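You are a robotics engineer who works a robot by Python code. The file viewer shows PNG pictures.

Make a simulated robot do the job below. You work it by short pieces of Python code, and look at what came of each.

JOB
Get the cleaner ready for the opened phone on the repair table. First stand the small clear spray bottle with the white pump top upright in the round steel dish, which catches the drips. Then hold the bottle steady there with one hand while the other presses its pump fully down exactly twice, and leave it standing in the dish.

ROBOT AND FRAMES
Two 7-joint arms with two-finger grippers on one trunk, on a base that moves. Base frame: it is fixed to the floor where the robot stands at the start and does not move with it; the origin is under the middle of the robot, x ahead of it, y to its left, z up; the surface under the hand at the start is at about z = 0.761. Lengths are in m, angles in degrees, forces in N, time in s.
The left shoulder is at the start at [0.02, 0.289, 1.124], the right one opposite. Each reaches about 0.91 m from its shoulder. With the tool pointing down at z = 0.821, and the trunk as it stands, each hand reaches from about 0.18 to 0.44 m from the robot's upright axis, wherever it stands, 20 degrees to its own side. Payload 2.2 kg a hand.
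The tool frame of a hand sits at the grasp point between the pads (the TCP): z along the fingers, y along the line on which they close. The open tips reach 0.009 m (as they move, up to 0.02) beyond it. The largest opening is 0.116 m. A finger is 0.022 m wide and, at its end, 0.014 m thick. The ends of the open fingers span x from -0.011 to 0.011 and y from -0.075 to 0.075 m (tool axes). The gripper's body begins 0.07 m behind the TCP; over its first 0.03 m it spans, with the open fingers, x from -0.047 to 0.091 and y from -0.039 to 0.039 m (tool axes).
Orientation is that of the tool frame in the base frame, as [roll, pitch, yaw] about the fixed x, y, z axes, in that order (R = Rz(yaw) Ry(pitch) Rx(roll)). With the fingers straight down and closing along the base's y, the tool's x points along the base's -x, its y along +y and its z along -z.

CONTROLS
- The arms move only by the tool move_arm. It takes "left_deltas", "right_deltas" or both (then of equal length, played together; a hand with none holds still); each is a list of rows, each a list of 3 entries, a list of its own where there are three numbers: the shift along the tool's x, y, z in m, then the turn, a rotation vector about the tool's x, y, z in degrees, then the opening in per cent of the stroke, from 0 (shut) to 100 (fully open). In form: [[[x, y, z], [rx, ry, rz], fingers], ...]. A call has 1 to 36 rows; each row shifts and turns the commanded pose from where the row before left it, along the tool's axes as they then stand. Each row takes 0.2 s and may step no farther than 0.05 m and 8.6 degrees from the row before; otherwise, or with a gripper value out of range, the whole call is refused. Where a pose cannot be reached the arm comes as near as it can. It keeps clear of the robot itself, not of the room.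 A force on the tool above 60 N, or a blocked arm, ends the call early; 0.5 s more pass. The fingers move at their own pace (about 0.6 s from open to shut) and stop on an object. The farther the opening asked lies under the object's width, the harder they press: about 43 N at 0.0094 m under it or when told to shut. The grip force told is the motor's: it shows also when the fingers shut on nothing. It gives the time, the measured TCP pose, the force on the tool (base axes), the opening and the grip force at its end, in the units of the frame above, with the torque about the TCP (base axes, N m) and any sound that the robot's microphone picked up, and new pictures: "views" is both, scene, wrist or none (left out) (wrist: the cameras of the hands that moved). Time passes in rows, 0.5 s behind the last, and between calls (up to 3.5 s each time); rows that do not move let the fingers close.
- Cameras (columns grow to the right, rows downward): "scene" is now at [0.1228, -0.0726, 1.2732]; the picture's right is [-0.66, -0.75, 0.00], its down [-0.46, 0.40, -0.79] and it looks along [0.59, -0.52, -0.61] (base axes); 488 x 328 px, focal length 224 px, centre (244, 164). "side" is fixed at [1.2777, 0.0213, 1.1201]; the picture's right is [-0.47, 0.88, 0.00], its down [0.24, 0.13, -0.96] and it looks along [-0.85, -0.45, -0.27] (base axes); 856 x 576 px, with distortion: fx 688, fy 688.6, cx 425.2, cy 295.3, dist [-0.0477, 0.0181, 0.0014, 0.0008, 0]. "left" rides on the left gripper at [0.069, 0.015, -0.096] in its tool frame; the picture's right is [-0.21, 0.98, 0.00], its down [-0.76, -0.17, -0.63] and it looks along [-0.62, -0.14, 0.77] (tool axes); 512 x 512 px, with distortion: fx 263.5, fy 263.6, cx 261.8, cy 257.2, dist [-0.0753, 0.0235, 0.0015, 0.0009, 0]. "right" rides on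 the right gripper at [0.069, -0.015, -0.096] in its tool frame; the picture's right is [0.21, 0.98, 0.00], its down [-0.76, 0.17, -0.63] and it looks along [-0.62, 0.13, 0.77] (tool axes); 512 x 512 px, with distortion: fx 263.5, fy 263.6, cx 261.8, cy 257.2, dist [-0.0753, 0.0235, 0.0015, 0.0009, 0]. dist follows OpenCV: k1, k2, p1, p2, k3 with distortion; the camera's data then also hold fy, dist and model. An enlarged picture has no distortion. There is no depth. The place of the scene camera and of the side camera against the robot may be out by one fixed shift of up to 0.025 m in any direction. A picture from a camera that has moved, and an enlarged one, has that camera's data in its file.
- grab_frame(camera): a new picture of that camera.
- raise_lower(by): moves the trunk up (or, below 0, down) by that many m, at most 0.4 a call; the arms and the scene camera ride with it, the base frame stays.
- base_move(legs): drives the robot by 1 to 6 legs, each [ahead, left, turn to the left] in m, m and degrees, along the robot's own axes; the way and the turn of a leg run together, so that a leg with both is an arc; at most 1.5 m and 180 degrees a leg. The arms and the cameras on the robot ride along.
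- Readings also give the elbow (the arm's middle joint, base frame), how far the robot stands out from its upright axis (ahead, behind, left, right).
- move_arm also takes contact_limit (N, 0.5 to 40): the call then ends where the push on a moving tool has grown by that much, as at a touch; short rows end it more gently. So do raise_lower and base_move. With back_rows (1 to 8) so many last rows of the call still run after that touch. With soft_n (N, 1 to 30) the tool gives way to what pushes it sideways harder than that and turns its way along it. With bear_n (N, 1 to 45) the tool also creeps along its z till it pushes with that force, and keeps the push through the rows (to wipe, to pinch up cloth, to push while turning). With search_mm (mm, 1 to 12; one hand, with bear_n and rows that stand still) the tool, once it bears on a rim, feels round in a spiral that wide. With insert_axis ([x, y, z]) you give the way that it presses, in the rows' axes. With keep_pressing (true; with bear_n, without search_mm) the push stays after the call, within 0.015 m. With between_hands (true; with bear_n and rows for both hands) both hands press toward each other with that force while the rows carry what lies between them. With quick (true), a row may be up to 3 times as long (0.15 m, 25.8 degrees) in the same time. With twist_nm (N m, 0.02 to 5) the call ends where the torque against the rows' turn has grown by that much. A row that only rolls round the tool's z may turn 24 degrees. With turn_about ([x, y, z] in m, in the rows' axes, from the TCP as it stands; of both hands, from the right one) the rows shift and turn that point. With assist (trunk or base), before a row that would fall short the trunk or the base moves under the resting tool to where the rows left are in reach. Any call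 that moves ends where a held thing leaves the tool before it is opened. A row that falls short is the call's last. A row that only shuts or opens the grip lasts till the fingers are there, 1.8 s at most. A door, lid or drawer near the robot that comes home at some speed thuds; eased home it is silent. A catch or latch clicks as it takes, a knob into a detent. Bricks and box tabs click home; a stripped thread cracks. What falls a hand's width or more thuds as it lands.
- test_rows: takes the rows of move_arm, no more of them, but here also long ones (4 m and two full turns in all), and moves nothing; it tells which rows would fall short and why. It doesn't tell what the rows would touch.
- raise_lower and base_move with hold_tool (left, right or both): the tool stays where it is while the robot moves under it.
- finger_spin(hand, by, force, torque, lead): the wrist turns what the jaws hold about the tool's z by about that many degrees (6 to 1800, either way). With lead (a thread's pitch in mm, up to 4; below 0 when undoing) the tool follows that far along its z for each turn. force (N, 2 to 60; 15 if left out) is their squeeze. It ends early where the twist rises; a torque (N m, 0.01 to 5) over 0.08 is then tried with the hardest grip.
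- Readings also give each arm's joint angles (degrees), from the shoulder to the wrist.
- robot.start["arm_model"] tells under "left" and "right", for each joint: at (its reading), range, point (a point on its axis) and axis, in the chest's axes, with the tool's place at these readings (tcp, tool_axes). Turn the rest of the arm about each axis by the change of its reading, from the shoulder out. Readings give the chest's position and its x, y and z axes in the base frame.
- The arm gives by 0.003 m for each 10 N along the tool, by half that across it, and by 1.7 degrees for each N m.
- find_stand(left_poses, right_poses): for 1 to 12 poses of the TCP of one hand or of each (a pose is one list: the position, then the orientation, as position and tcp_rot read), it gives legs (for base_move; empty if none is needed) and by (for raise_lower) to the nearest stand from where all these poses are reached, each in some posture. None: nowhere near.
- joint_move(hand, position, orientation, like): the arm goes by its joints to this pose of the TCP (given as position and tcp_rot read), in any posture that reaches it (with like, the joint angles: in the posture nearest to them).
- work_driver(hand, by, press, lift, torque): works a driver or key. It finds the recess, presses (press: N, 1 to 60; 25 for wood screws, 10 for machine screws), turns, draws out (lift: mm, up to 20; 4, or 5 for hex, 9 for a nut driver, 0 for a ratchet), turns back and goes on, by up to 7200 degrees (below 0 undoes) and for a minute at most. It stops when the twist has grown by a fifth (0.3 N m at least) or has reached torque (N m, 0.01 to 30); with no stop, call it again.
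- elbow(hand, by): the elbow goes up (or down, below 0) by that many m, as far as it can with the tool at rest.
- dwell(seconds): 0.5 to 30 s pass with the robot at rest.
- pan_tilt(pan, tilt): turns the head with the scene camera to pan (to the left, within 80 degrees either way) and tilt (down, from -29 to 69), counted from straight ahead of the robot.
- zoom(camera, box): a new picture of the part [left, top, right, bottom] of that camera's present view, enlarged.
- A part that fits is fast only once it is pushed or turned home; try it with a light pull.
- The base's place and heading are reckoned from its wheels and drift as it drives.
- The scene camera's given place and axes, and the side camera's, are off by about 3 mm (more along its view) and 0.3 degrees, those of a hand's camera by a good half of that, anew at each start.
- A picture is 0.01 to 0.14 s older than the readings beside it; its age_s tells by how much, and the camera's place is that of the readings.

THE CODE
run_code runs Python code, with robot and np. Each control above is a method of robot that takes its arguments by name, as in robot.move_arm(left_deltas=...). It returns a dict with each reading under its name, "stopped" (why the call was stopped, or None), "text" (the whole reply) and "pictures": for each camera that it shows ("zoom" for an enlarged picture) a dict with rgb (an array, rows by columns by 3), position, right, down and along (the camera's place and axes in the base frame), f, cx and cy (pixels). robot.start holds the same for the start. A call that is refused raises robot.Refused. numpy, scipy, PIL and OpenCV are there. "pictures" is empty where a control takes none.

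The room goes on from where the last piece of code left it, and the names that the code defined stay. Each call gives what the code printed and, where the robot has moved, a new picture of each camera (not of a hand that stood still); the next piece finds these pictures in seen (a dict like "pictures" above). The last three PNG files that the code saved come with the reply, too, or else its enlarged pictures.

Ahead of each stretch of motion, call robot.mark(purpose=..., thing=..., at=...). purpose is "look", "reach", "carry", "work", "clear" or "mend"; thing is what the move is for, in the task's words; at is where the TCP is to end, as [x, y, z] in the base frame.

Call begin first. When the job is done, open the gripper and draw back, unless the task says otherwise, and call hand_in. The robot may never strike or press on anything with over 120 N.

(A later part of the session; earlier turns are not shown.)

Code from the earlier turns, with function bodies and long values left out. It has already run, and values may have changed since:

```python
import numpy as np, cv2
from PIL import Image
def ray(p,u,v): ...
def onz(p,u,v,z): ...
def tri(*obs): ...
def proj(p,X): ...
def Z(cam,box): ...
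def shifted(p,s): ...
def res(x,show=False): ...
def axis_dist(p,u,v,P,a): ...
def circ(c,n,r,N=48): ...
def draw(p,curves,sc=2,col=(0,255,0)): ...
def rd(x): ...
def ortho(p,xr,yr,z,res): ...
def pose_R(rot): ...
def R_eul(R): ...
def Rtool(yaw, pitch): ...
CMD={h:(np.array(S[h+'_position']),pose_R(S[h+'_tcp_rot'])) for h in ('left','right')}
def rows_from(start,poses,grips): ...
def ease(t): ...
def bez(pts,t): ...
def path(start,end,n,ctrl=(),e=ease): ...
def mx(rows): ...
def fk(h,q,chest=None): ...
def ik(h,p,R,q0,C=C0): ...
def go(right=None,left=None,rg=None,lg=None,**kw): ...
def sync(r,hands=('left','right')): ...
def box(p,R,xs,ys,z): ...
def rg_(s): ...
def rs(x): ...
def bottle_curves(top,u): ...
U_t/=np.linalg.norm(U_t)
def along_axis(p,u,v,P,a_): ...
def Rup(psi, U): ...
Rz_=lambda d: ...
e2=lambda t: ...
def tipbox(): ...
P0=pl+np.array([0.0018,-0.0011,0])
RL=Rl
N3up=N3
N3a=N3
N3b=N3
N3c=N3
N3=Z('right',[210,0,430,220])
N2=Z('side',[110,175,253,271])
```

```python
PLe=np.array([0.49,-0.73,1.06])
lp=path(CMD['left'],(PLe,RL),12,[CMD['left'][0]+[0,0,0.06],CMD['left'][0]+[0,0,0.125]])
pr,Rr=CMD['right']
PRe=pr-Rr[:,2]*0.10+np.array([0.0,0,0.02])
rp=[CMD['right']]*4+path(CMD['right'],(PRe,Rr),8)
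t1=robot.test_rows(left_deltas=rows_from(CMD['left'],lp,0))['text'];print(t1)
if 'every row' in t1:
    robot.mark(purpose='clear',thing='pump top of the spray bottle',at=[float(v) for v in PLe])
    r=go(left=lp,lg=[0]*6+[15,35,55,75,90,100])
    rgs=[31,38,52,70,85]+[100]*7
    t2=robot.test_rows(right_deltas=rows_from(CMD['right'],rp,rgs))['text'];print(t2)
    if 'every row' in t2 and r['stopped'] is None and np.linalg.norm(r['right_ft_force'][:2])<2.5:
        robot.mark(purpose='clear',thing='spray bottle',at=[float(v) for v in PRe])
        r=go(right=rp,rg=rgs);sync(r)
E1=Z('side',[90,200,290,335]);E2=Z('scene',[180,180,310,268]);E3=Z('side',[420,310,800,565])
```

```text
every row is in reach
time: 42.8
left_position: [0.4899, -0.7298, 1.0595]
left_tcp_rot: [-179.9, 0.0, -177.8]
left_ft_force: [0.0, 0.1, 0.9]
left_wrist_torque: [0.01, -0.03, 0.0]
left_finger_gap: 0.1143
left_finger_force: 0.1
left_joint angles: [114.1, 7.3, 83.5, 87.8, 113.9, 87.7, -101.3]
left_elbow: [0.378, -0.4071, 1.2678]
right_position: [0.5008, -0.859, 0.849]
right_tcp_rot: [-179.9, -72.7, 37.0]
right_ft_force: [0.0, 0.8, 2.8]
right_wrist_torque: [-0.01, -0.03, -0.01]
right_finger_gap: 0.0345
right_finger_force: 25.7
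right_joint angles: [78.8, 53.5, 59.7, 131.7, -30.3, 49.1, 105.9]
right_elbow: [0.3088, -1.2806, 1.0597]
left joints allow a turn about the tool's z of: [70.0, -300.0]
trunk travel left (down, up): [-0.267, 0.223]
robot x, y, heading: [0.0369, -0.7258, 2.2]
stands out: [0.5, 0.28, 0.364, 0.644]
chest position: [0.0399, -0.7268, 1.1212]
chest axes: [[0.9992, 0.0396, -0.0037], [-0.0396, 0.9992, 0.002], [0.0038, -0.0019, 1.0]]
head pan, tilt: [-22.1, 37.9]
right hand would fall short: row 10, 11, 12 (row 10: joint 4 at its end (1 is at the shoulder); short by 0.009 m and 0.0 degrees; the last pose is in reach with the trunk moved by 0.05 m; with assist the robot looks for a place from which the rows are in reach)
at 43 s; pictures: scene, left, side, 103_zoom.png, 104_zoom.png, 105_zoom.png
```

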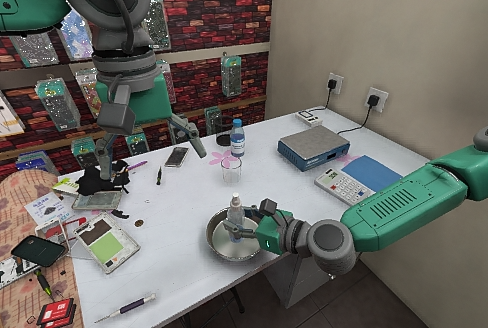

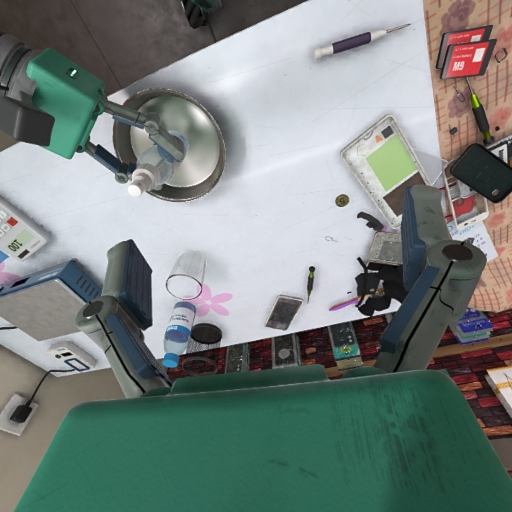

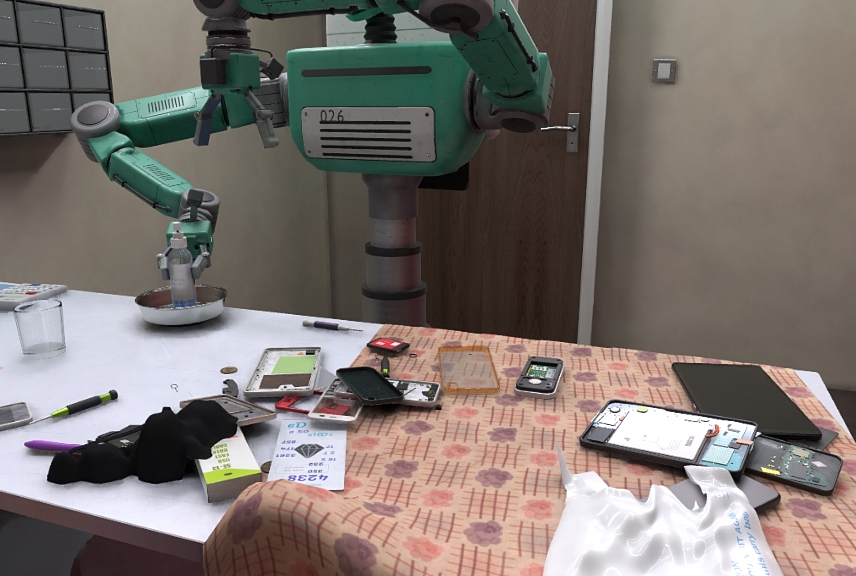

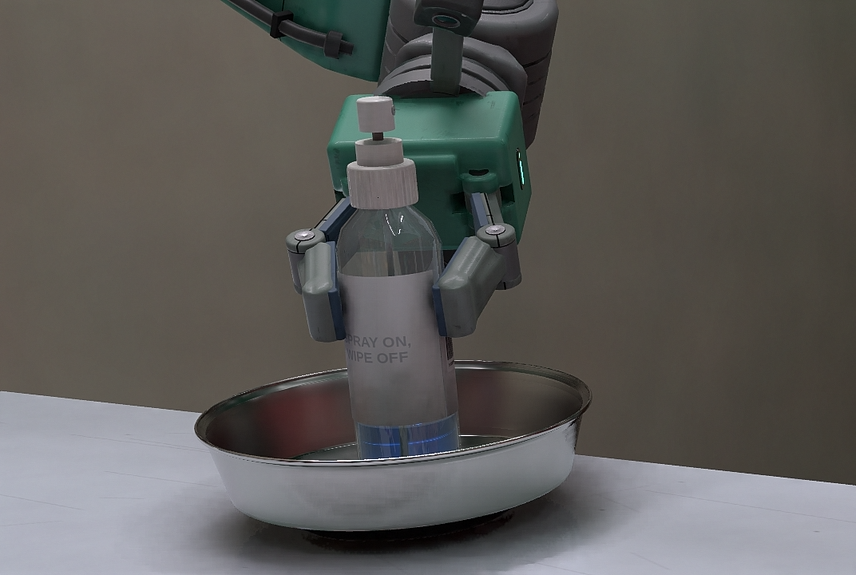

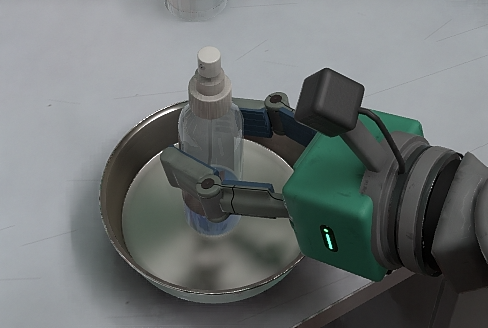

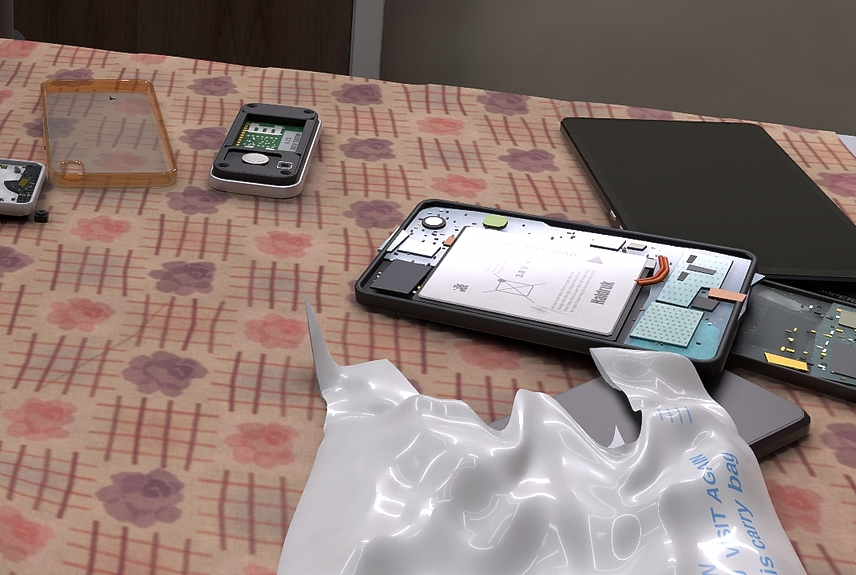

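```python
pr,Rr=CMD['right']
PRe=np.array([0.44,-0.975,0.885]);Re=Rup(52,U_t)
rp=[CMD['right']]*5+path(CMD['right'],(PRe,Re),10,[pr-Rr[:,2]*0.07+[0,0,0.004]])
rgs=[31,38,52,70,85]+[100]*10
# least gap between bottle axis and the open fingers along the way
ax=np.array([0.504,-0.858,0])
for p,R in rp[4:]:
    q=ax.copy();q[2]=p[2];print((R.T@(q-p)).round(3),end=' ')
t2=robot.test_rows(right_deltas=rows_from(CMD['right'],rp,rgs))['text'];print(t2)
if 'every row' in t2:
    robot.mark(purpose='clear',thing='spray bottle',at=[float(v) for v in PRe])
    r=go(right=rp,rg=rgs);sync(r)
    E1=Z('side',[90,200,290,335]);E2=Z('scene',[180,180,310,268]);E3=Z('left',[80,60,250,230])
```

```text
[0.001 0.001 0.003] [0.002 0.001 0.006] [0.005 0.001 0.016] [0.009 0.    0.03 ] [ 0.014 -0.001  0.046] [ 0.02  -0.004  0.064] [ 0.026 -0.008  0.082] [ 0.031 -0.013  0.099] [ 0.035 -0.017  0.112] [ 0.038 -0.02   0.122] [ 0.039 -0.022  0.126] every row is in reach
time: 48.1
left_position: [0.49, -0.7299, 1.0593]
left_tcp_rot: [180.0, 0.0, -177.8]
left_ft_force: [0.3, 0.1, 0.4]
left_wrist_torque: [-0.02, 0.01, -0.02]
left_finger_gap: 0.1143
left_finger_force: 0.1
left_joint angles: [114.0, 7.4, 83.5, 87.8, 113.9, 87.7, -101.5]
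left_elbow: [0.378, -0.4071, 1.2678]
right_position: [0.4374, -0.974, 0.8836]
right_tcp_rot: [-179.5, -73.0, 51.3]
right_ft_force: [0.3, 0.5, -0.2]
right_wrist_torque: [-0.02, 0.0, 0.0]
right_finger_gap: 0.1147
right_finger_force: 0.1
right_joint angles: [76.9, 85.8, 66.2, 135.8, -74.2, 9.6, 137.6]
right_elbow: [0.1356, -1.3674, 1.1009]
right joints allow a turn about the tool's z of: [40.0, -310.0]
trunk travel left (down, up): [-0.267, 0.223]
robot x, y, heading: [0.0369, -0.7258, 2.2]
stands out: [0.5, 0.28, 0.364, 0.725]
chest position: [0.0395, -0.7267, 1.1227]
chest axes: [[0.9992, 0.0395, -0.0033], [-0.0395, 0.9992, 0.0029], [0.0035, -0.0028, 1.0]]
head pan, tilt: [-22.1, 37.9]
at 48 s; pictures: scene, right, side, 109_zoom.png, 110_zoom.png, 111_zoom.png
```

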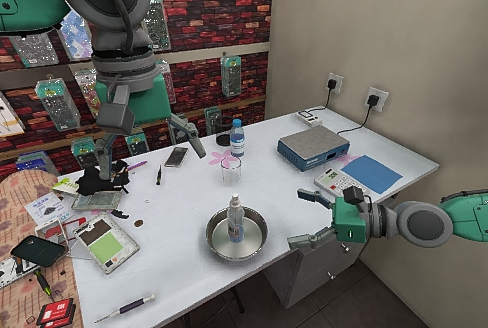

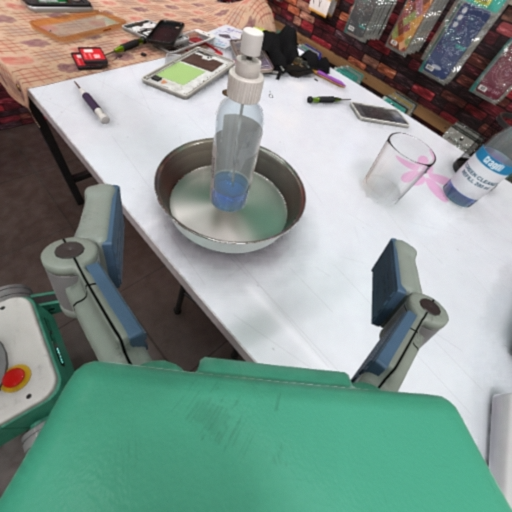

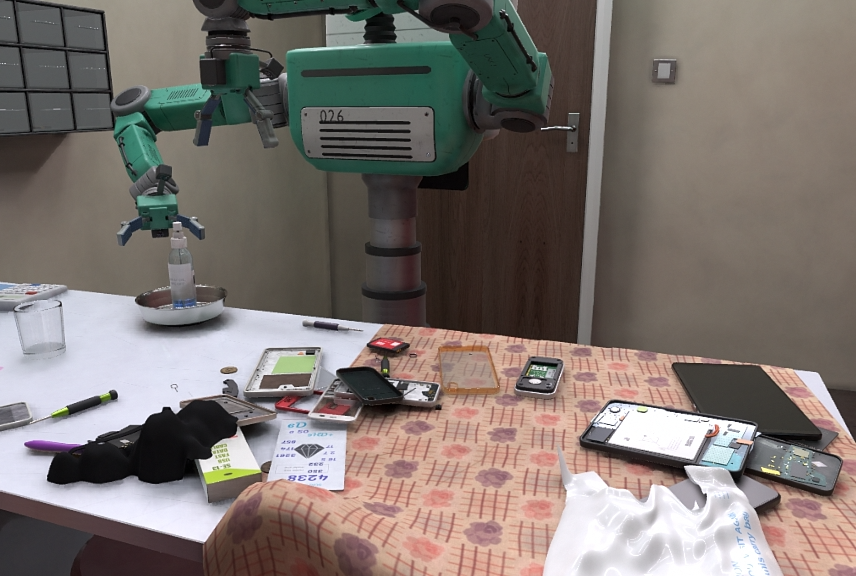

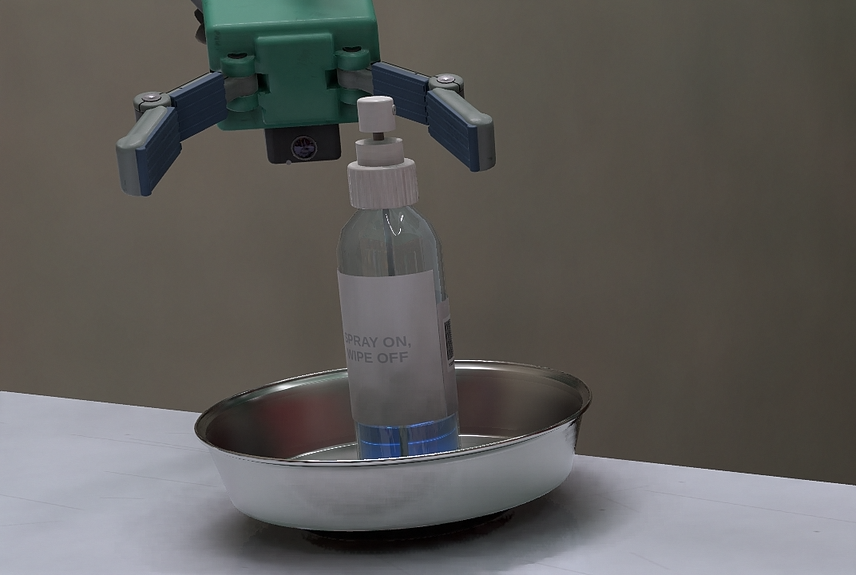

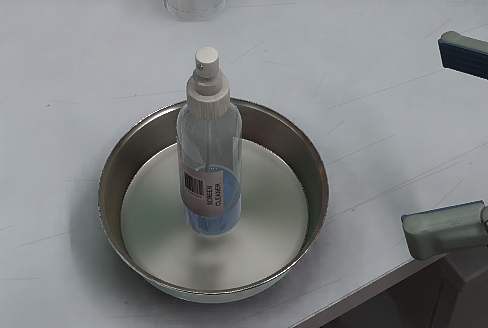

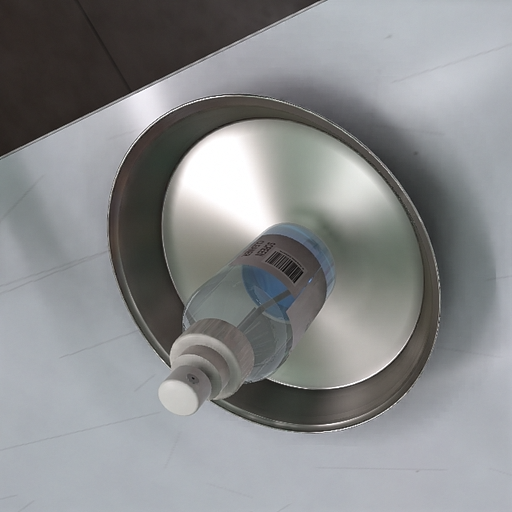

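Request:
hand_in()

```text
Handed in.
```

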